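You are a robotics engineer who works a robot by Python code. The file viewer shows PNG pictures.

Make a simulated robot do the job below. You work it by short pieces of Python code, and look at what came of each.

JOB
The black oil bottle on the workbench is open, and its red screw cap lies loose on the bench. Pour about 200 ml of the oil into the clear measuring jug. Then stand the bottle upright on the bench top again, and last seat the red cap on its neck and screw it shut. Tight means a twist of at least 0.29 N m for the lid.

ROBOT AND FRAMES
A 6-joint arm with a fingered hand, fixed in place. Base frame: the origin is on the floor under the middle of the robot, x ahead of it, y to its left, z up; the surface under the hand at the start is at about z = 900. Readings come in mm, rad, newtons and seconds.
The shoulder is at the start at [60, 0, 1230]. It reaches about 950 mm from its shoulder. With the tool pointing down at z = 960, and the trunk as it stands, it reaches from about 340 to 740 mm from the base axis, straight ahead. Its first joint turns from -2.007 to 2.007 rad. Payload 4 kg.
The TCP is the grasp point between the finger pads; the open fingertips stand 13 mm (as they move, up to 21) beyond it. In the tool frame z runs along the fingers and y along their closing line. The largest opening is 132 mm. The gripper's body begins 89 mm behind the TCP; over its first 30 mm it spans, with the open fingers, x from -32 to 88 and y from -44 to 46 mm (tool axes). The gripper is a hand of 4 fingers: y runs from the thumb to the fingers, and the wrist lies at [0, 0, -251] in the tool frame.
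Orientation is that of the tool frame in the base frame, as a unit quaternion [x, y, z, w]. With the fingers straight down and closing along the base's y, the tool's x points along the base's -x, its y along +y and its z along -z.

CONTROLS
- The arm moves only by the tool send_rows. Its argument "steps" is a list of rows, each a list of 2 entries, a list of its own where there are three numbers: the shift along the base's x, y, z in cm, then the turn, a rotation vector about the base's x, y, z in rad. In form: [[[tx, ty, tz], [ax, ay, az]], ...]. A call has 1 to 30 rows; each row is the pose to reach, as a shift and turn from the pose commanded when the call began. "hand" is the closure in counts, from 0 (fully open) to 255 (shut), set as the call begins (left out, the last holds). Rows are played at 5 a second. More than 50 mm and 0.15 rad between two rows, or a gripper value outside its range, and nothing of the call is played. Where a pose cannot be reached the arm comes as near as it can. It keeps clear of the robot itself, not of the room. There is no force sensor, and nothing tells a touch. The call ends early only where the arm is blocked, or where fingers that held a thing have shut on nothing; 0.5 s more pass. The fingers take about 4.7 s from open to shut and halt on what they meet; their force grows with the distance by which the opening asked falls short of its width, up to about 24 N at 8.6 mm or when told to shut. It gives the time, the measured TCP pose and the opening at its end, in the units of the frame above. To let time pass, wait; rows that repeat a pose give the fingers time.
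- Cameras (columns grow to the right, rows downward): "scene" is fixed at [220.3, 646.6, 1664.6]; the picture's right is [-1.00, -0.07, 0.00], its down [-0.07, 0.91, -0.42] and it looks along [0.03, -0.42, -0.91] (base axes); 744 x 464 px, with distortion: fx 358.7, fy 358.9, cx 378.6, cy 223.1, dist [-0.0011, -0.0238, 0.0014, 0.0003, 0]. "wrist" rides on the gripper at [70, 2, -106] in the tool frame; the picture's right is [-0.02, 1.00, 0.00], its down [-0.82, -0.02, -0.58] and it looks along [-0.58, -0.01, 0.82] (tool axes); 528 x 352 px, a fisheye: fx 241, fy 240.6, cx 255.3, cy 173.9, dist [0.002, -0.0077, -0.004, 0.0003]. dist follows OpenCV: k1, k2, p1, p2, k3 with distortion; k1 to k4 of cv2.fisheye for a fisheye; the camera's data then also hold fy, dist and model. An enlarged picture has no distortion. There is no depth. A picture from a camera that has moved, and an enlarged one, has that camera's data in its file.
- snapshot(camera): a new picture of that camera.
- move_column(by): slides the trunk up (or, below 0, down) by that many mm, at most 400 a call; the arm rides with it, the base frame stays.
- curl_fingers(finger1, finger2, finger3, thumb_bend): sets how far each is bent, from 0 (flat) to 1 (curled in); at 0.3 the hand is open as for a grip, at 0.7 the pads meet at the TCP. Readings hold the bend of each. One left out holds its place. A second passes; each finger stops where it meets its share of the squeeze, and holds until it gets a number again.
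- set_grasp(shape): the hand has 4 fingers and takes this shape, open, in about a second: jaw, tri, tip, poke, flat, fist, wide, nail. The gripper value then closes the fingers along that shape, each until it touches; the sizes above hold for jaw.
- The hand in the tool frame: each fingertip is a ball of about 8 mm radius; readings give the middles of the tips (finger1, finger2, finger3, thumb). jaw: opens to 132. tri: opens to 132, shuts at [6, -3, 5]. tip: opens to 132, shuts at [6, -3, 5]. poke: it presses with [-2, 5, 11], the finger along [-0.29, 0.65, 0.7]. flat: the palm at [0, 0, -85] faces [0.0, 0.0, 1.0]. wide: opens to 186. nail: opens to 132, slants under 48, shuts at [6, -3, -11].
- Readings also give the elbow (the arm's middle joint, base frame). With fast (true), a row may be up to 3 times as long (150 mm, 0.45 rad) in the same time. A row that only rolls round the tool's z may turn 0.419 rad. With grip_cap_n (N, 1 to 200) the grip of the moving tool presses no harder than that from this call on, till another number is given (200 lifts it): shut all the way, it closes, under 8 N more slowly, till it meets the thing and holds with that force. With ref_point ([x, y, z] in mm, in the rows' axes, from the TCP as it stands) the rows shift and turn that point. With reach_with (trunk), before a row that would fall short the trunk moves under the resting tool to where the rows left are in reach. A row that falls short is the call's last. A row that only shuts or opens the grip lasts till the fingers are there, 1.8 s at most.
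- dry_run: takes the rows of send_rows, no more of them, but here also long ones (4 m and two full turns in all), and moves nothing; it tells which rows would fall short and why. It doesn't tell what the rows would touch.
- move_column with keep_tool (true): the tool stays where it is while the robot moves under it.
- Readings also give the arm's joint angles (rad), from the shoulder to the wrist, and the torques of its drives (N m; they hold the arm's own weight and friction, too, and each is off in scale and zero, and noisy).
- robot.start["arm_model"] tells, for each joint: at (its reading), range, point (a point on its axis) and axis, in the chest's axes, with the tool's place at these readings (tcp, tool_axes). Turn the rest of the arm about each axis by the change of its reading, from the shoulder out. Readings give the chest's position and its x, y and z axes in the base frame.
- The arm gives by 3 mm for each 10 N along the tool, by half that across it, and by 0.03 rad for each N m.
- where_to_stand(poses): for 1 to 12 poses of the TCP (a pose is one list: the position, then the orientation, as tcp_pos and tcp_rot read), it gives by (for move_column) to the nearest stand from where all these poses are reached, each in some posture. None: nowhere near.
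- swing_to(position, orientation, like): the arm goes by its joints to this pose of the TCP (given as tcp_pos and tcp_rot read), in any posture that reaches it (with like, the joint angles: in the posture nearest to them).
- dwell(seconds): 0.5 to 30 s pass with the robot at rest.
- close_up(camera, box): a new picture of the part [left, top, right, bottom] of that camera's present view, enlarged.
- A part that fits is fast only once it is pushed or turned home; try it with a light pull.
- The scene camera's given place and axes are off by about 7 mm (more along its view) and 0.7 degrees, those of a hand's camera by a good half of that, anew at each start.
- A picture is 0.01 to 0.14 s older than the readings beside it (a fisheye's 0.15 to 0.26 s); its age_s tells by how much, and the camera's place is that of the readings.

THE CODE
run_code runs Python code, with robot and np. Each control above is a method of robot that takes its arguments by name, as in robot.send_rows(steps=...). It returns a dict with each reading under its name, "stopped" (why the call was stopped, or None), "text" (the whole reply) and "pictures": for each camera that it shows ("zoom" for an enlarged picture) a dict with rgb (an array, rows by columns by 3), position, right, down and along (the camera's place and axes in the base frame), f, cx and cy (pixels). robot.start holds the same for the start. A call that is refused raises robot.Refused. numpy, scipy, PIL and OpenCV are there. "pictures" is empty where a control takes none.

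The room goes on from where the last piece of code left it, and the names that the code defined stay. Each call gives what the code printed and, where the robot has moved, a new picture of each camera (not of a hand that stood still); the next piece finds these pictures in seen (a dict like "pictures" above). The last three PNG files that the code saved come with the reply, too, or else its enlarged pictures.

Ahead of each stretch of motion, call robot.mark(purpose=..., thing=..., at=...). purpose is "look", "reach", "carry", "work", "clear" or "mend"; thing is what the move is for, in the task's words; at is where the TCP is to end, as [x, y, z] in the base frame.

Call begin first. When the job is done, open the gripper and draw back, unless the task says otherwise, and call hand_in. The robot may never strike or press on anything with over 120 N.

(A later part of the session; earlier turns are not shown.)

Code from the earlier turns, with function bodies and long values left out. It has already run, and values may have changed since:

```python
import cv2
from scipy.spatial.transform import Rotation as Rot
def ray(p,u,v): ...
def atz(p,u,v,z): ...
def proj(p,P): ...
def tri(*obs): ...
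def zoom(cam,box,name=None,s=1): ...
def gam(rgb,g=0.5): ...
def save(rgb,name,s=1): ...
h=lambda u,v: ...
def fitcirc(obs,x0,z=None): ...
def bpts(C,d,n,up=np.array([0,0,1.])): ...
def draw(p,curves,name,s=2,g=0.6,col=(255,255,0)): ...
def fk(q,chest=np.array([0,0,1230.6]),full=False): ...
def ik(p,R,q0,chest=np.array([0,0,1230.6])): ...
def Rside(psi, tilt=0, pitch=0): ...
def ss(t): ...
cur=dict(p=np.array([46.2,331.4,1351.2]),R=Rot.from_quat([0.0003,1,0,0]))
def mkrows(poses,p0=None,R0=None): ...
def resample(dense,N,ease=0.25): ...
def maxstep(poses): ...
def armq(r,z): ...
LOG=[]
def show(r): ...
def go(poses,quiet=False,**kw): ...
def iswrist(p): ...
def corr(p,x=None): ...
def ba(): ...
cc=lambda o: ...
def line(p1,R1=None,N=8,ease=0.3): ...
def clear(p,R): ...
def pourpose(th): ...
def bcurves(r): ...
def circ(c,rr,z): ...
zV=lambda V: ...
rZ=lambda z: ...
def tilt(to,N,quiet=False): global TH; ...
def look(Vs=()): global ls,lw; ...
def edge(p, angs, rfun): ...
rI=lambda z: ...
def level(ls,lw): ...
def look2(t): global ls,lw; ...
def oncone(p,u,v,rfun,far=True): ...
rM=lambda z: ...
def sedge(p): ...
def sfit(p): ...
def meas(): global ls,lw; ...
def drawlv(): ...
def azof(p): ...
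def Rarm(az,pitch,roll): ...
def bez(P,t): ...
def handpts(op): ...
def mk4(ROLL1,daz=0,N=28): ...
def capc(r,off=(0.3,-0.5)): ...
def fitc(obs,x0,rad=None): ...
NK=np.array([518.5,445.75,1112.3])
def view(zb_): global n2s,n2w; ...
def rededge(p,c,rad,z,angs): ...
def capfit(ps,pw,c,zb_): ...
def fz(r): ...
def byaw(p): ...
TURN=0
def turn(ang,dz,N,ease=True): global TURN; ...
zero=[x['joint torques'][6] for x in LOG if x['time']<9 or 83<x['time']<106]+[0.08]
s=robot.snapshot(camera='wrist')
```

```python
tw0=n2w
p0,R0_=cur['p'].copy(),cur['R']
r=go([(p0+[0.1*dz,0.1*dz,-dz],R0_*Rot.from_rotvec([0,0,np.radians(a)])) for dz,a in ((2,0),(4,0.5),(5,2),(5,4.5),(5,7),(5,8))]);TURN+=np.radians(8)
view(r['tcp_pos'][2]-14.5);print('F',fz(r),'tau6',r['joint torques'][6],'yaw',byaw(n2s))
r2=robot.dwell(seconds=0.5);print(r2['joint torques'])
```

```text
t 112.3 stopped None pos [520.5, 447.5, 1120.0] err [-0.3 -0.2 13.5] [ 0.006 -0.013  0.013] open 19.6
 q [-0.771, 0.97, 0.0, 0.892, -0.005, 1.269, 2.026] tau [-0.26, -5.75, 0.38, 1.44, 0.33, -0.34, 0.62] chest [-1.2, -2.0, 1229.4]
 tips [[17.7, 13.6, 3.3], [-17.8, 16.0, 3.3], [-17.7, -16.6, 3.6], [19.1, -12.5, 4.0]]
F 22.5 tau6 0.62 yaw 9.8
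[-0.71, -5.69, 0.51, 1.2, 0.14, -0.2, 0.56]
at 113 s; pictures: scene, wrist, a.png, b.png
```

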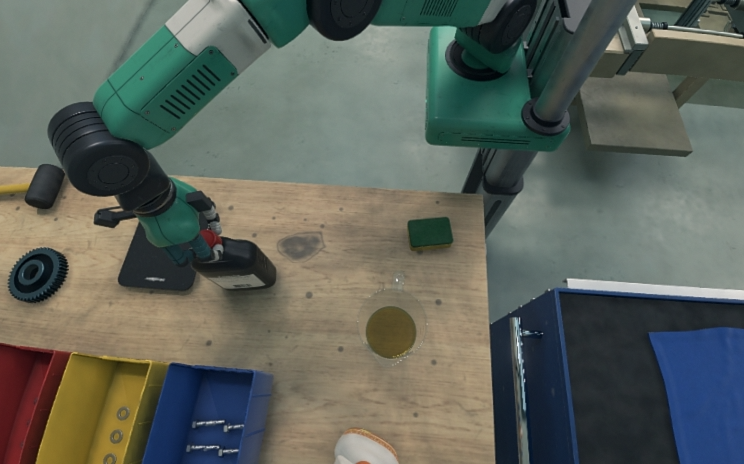

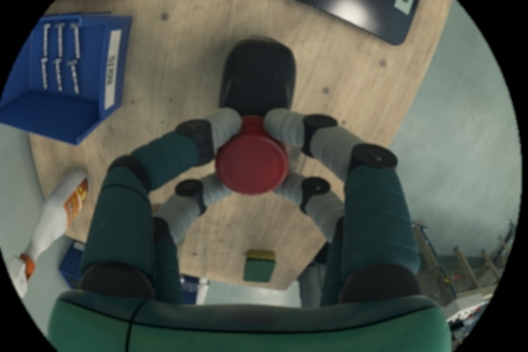

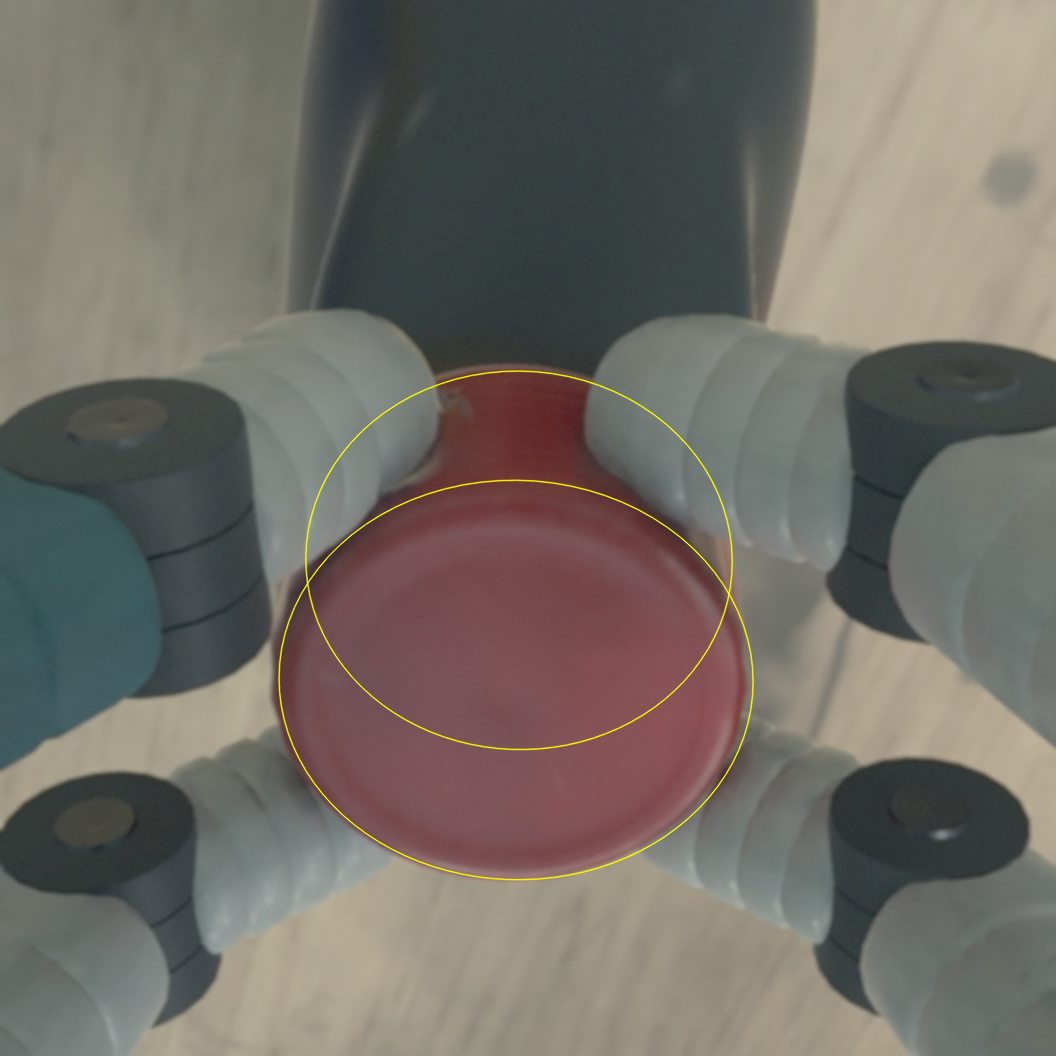

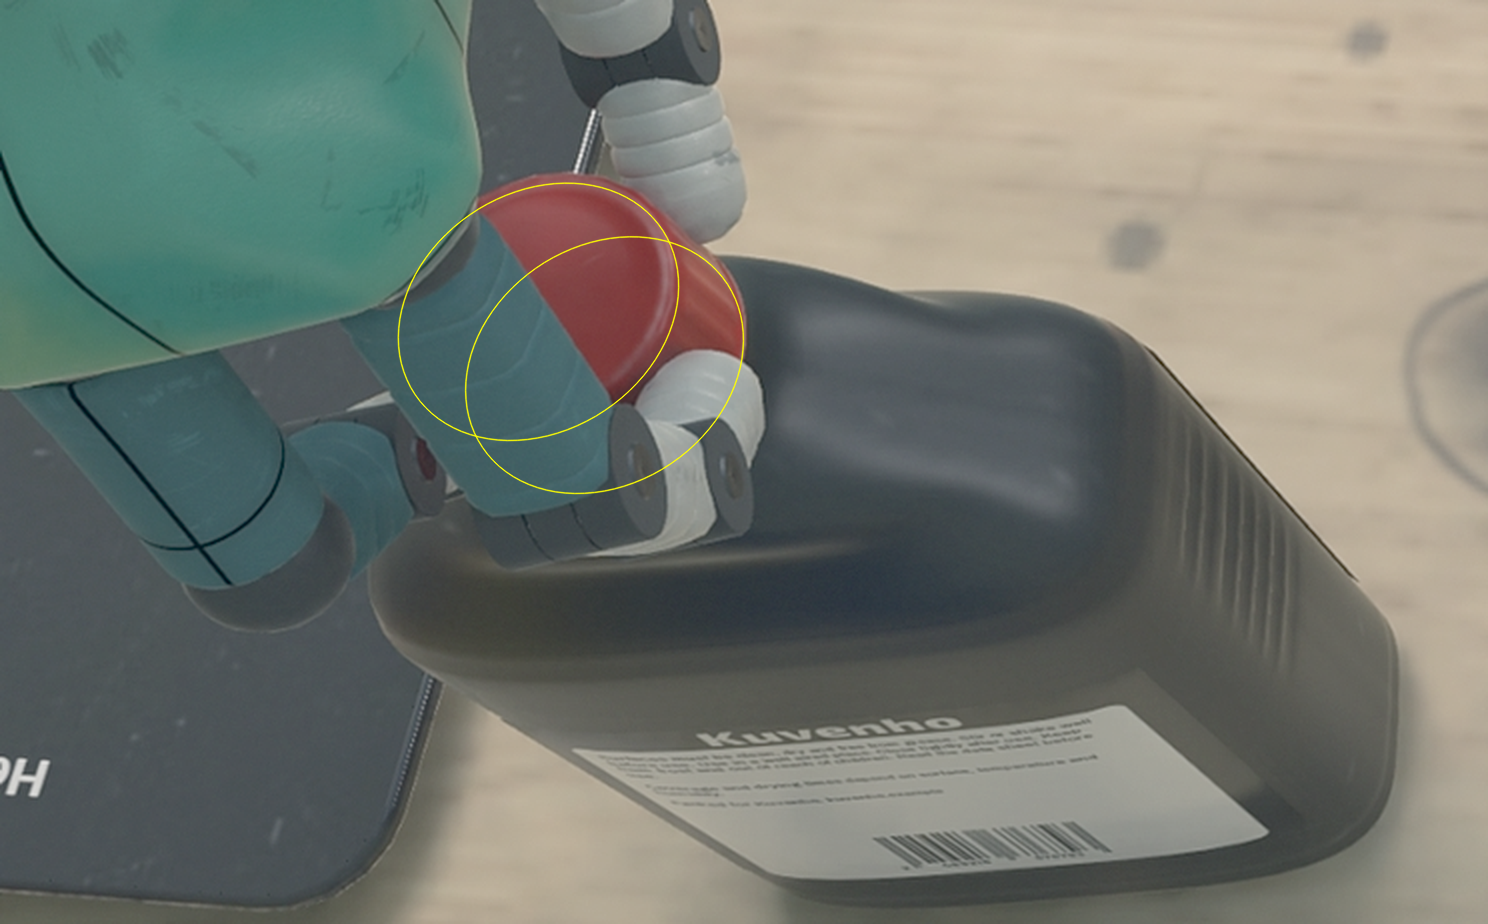

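```python
r=go(line([520.0,446.9,1123.5],N=6));print('F',fz(r));view(r['tcp_pos'][2]-15);print(byaw(n2s))
```

```text
t 114.4 stopped None pos [518.7, 445.8, 1120.6] err [-1.3 -1.1 -2.9] [-0.     0.002  0.001] open 18.7
 q [-0.771, 0.969, 0.0, 0.885, 0.0, 1.29, 2.037] tau [-0.99, -20.77, 0.22, -7.63, 0.11, -0.05, 0.03] chest [0.3, 0.7, 1231.0]
 tips [[18.2, 14.3, 4.1], [-17.8, 16.0, 3.3], [-17.7, -16.6, 3.6], [19.8, -13.3, 3.8]]
F -4.9
6.8
at 114 s; pictures: scene, wrist, a.png, b.png
```

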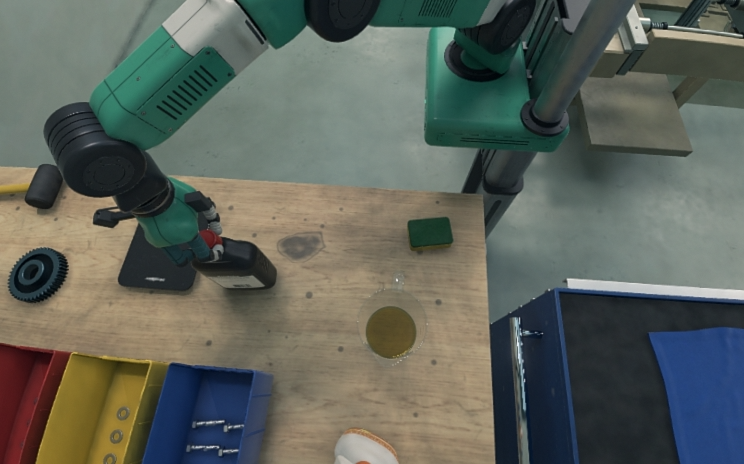

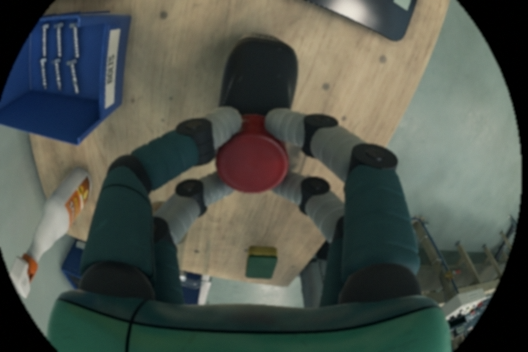

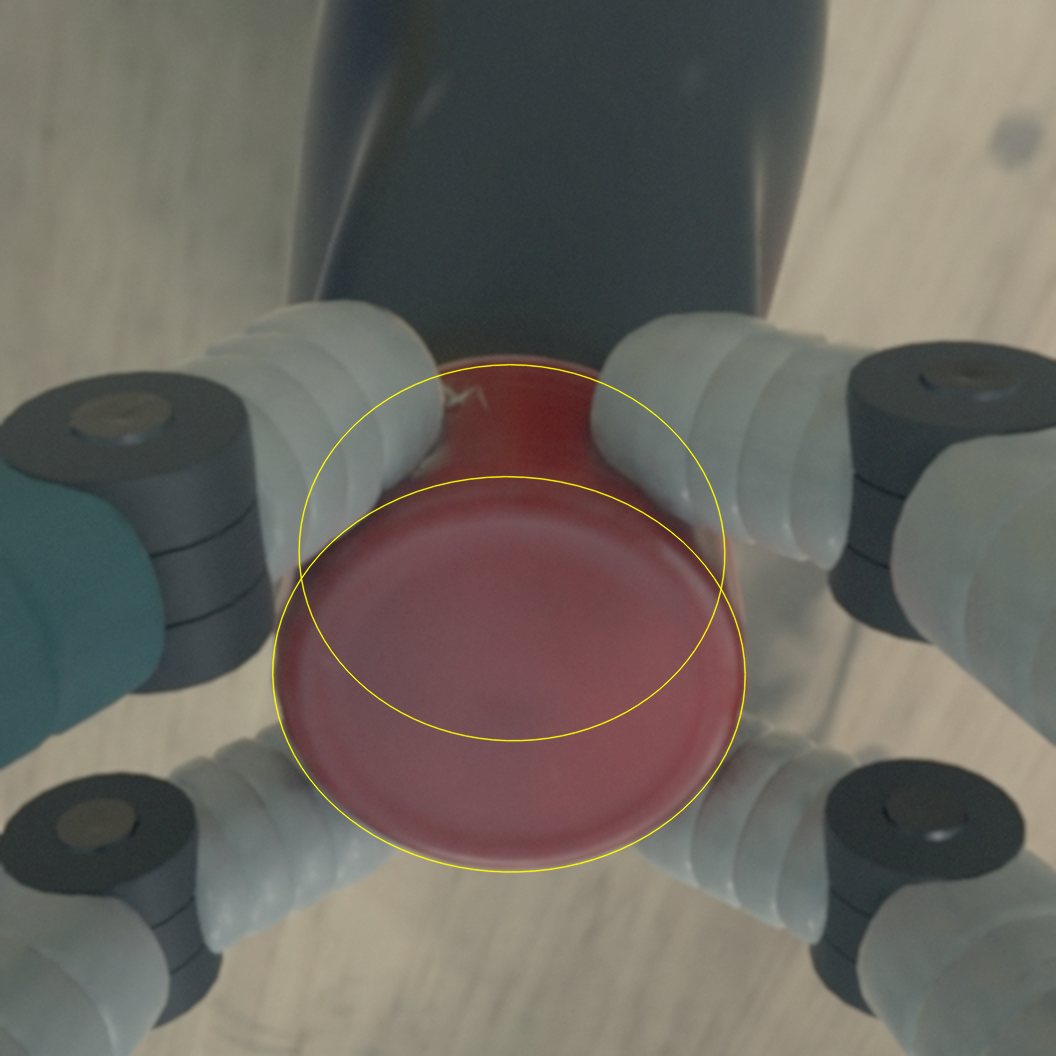

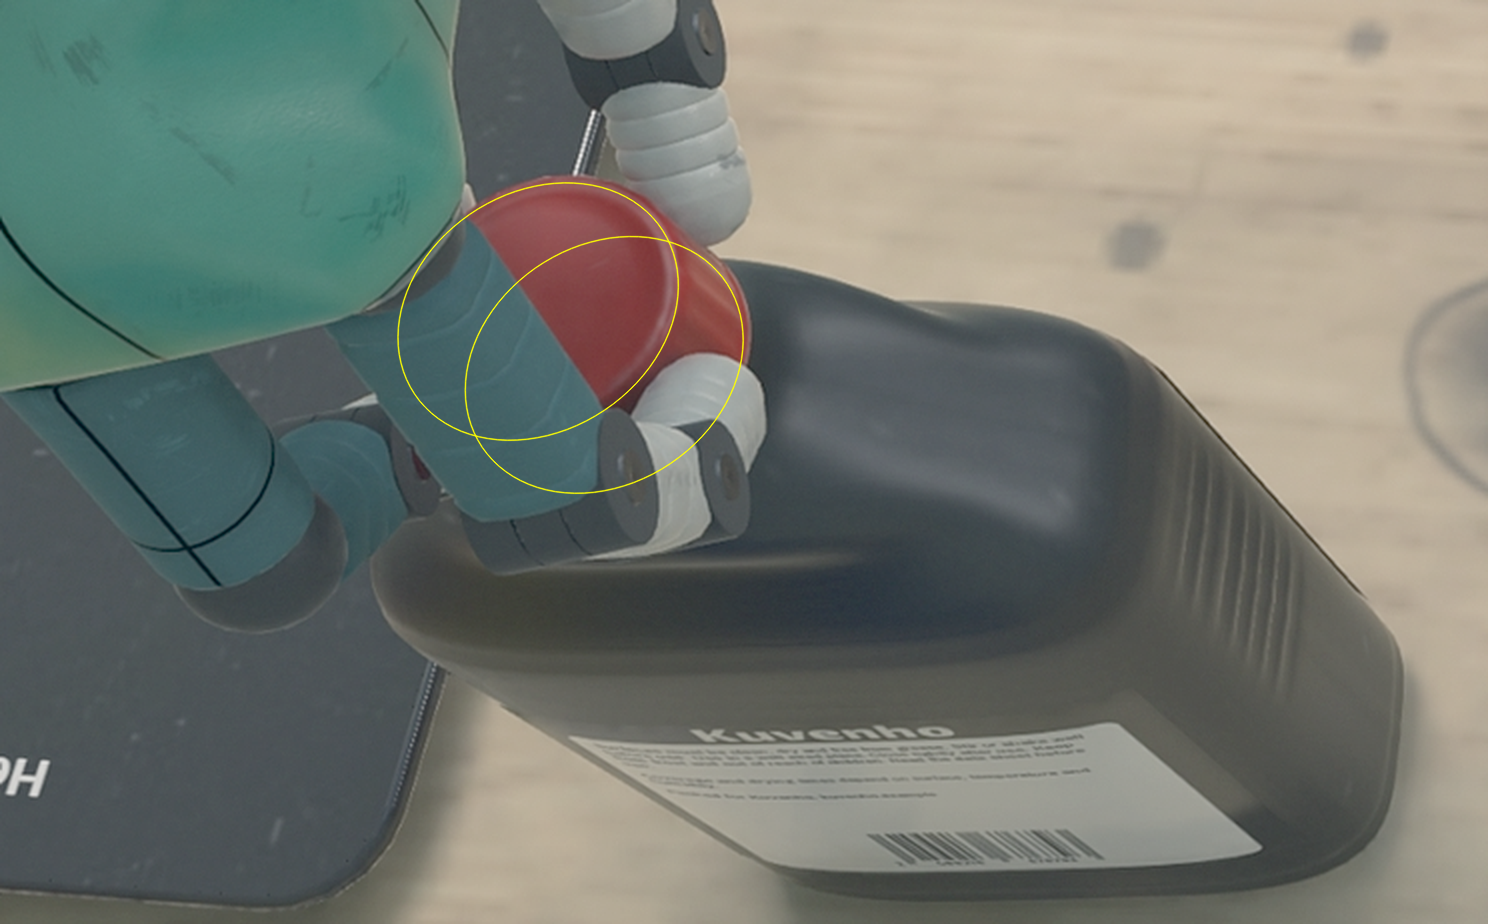

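```python
pe=np.array([420,345,1240.])
robot.mark(purpose='clear',thing='red cap',at=pe.tolist())
r=go([(cur['p']+[0,0,-dz],cur['R']) for dz in (1.5,2.5,2.5)],hand=150)
assert r['opening']>38
p0=cur['p'].copy()
path6=resample([(bez([p0,p0+[0,0,90],pe],t),cur['R']) for t in np.linspace(0,1,60)],12,0.3)
r=go(path6,hand=0)
f1=zoom('scene',[160,215,284,292]);draw(corr(f1),[],'a.png',g=0.7)
f2=zoom('scene',[240,230,480,390],'b.png',2)
uv=proj(corr(r['pictures']['wrist']),NK)[0] if 'wrist' in r['pictures'] else np.array([130,60]);print(uv)
u,v=np.clip(uv,[70,70],[458,282]);f3=zoom('wrist',[u-70,v-70,u+70,v+70]);save(gam(f3['rgb'],0.7),'c.png',2)
```

```text
t 115.6 stopped None pos [519.5, 447.0, 1120.4] err [-0.5  0.1 -0.6] [ 0.002 -0.002  0.001] open 55.2
 q [-0.77, 0.965, 0.0, 0.895, 0.002, 1.281, 2.035] tau [-0.89, -17.88, 0.3, -5.85, -0.02, 0.01, 0.08] chest [-0.0, 0.5, 1231.1]
 tips [[18.3, 35.4, 4.8], [-17.8, 35.9, 5.0], [-18.4, -36.2, 4.8], [18.1, -35.9, 5.5]]
t 118.4 stopped None pos [419.6, 343.7, 1239.1] err [-0.4 -1.3 -0.9] [ 0.002 -0.002  0.001] open 131.2
 q [-0.763, 0.452, 0.0, 1.487, 0.002, 1.201, 2.028] tau [-1.36, -12.77, 0.33, -5.57, 0.0, 0.04, 0.1] chest [-0.0, 0.5, 1231.1]
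 tips [[17.4, 74.4, 4.8], [-17.9, 73.9, 4.5], [-17.9, -74.3, 5.2], [18.6, -73.6, 4.8]]
[130  60]
at 118 s; pictures: scene, wrist, a.png, b.png, c.png
```

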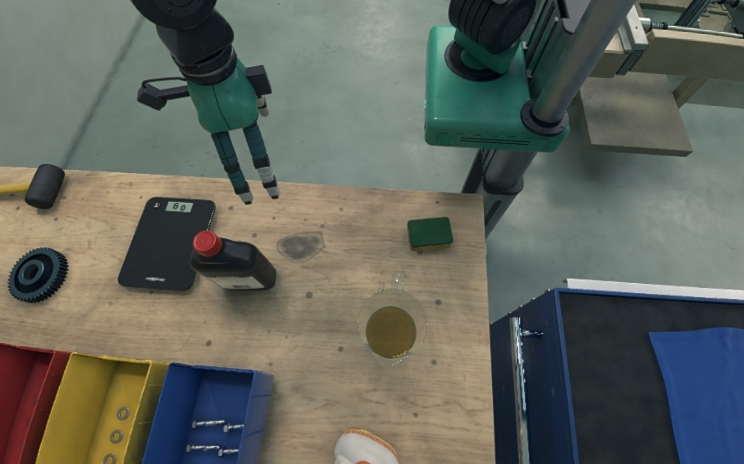

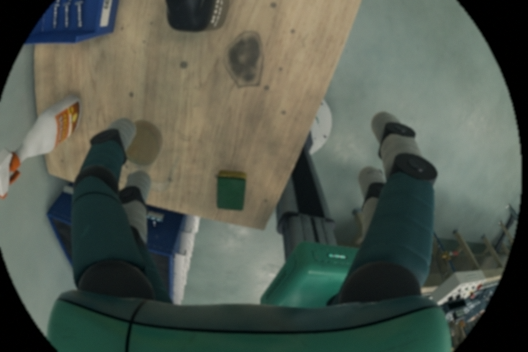

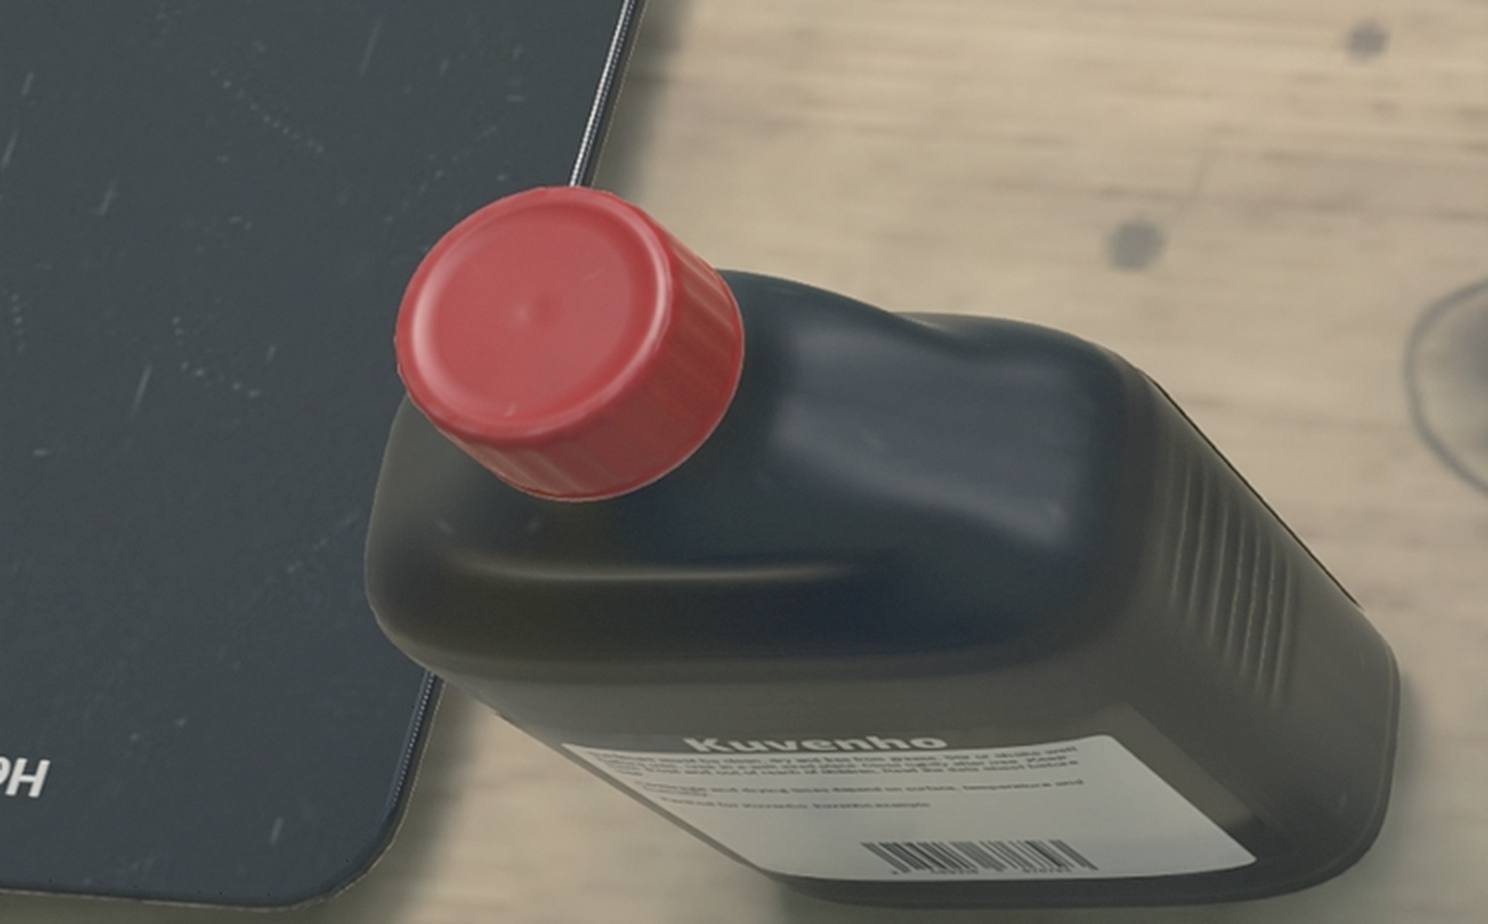

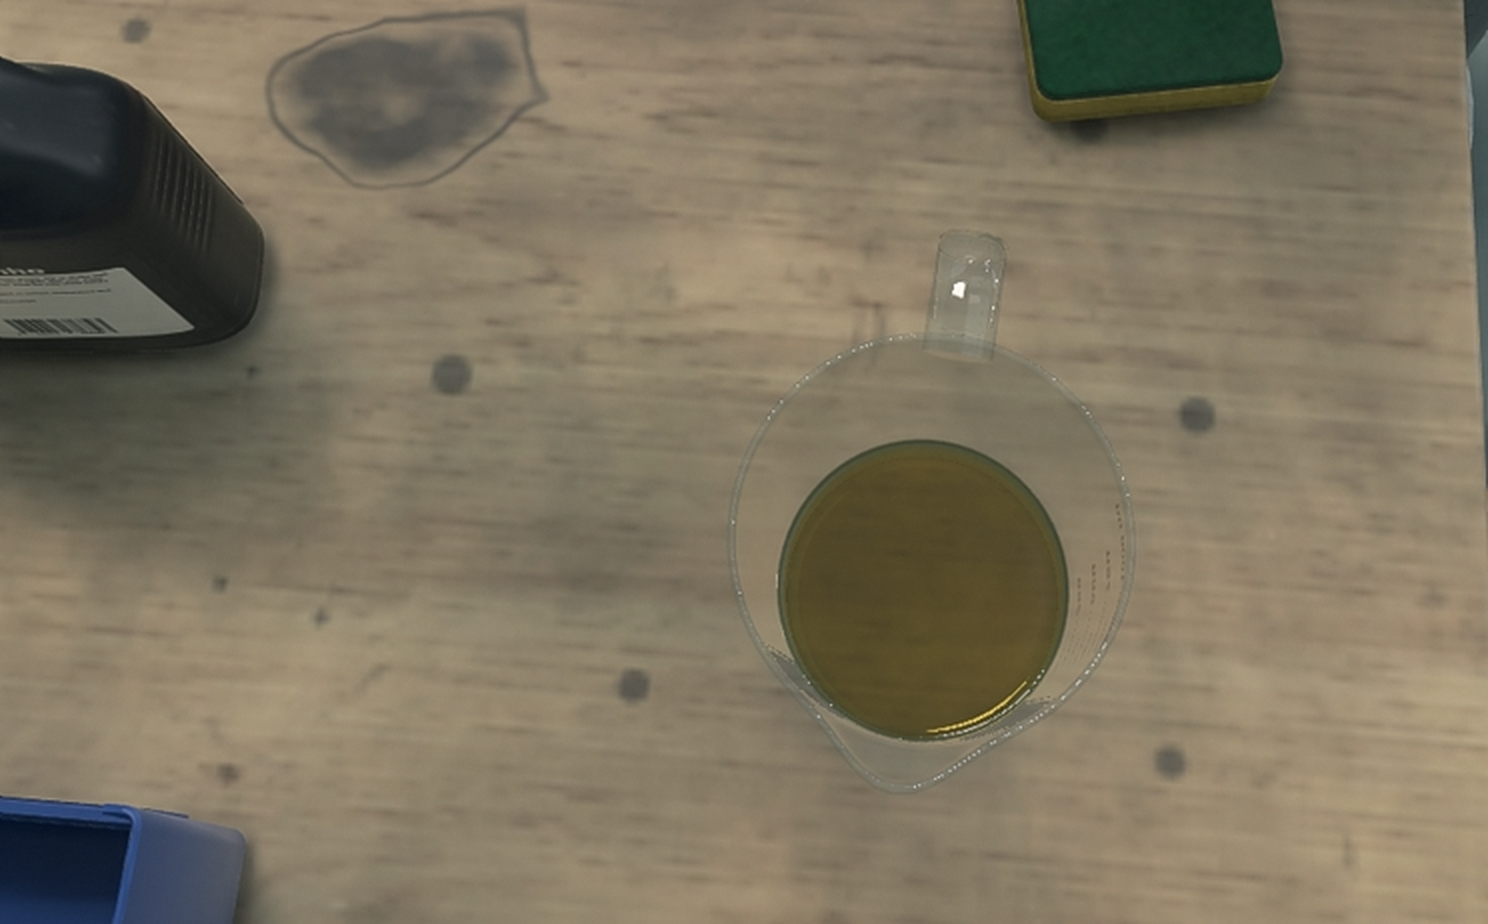

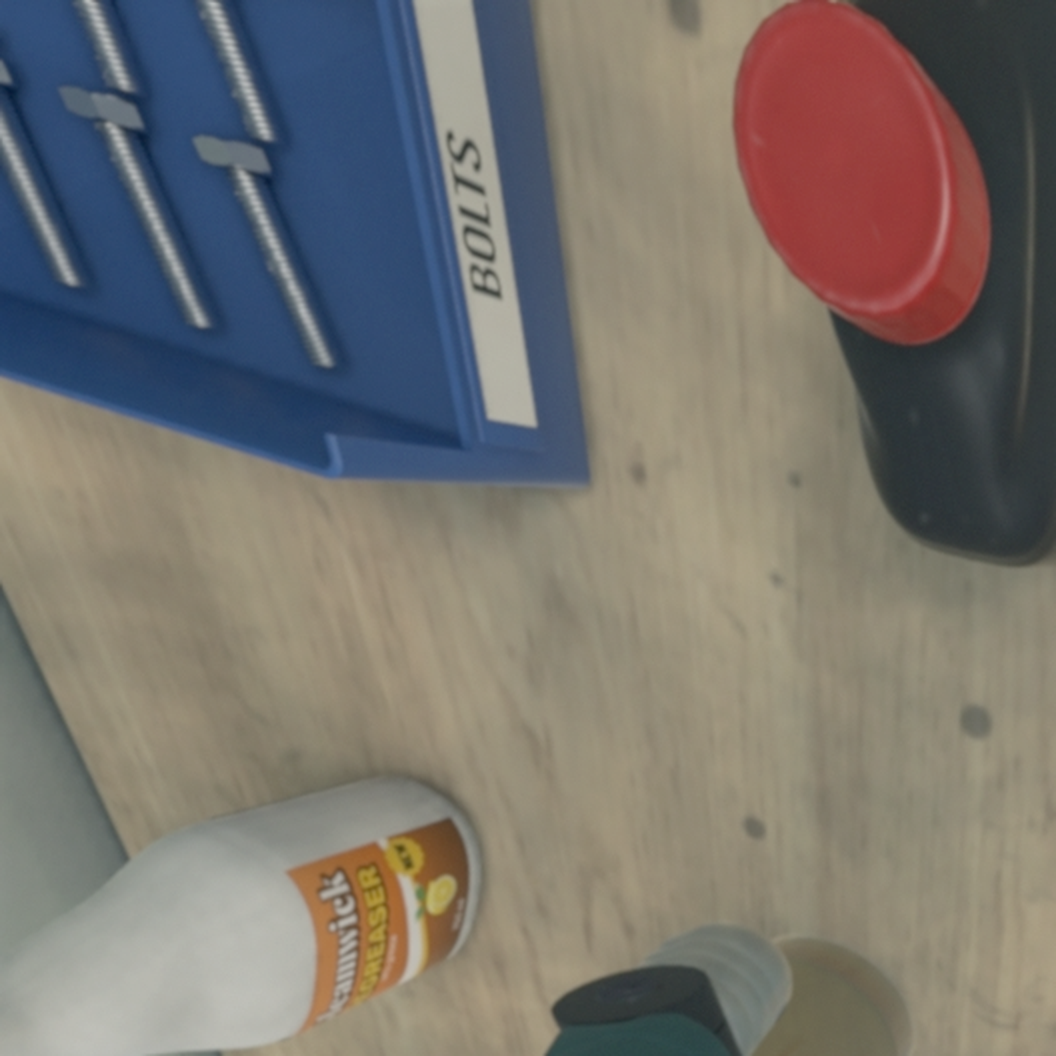

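Request:
hand_in()

```text
Handed in.
```

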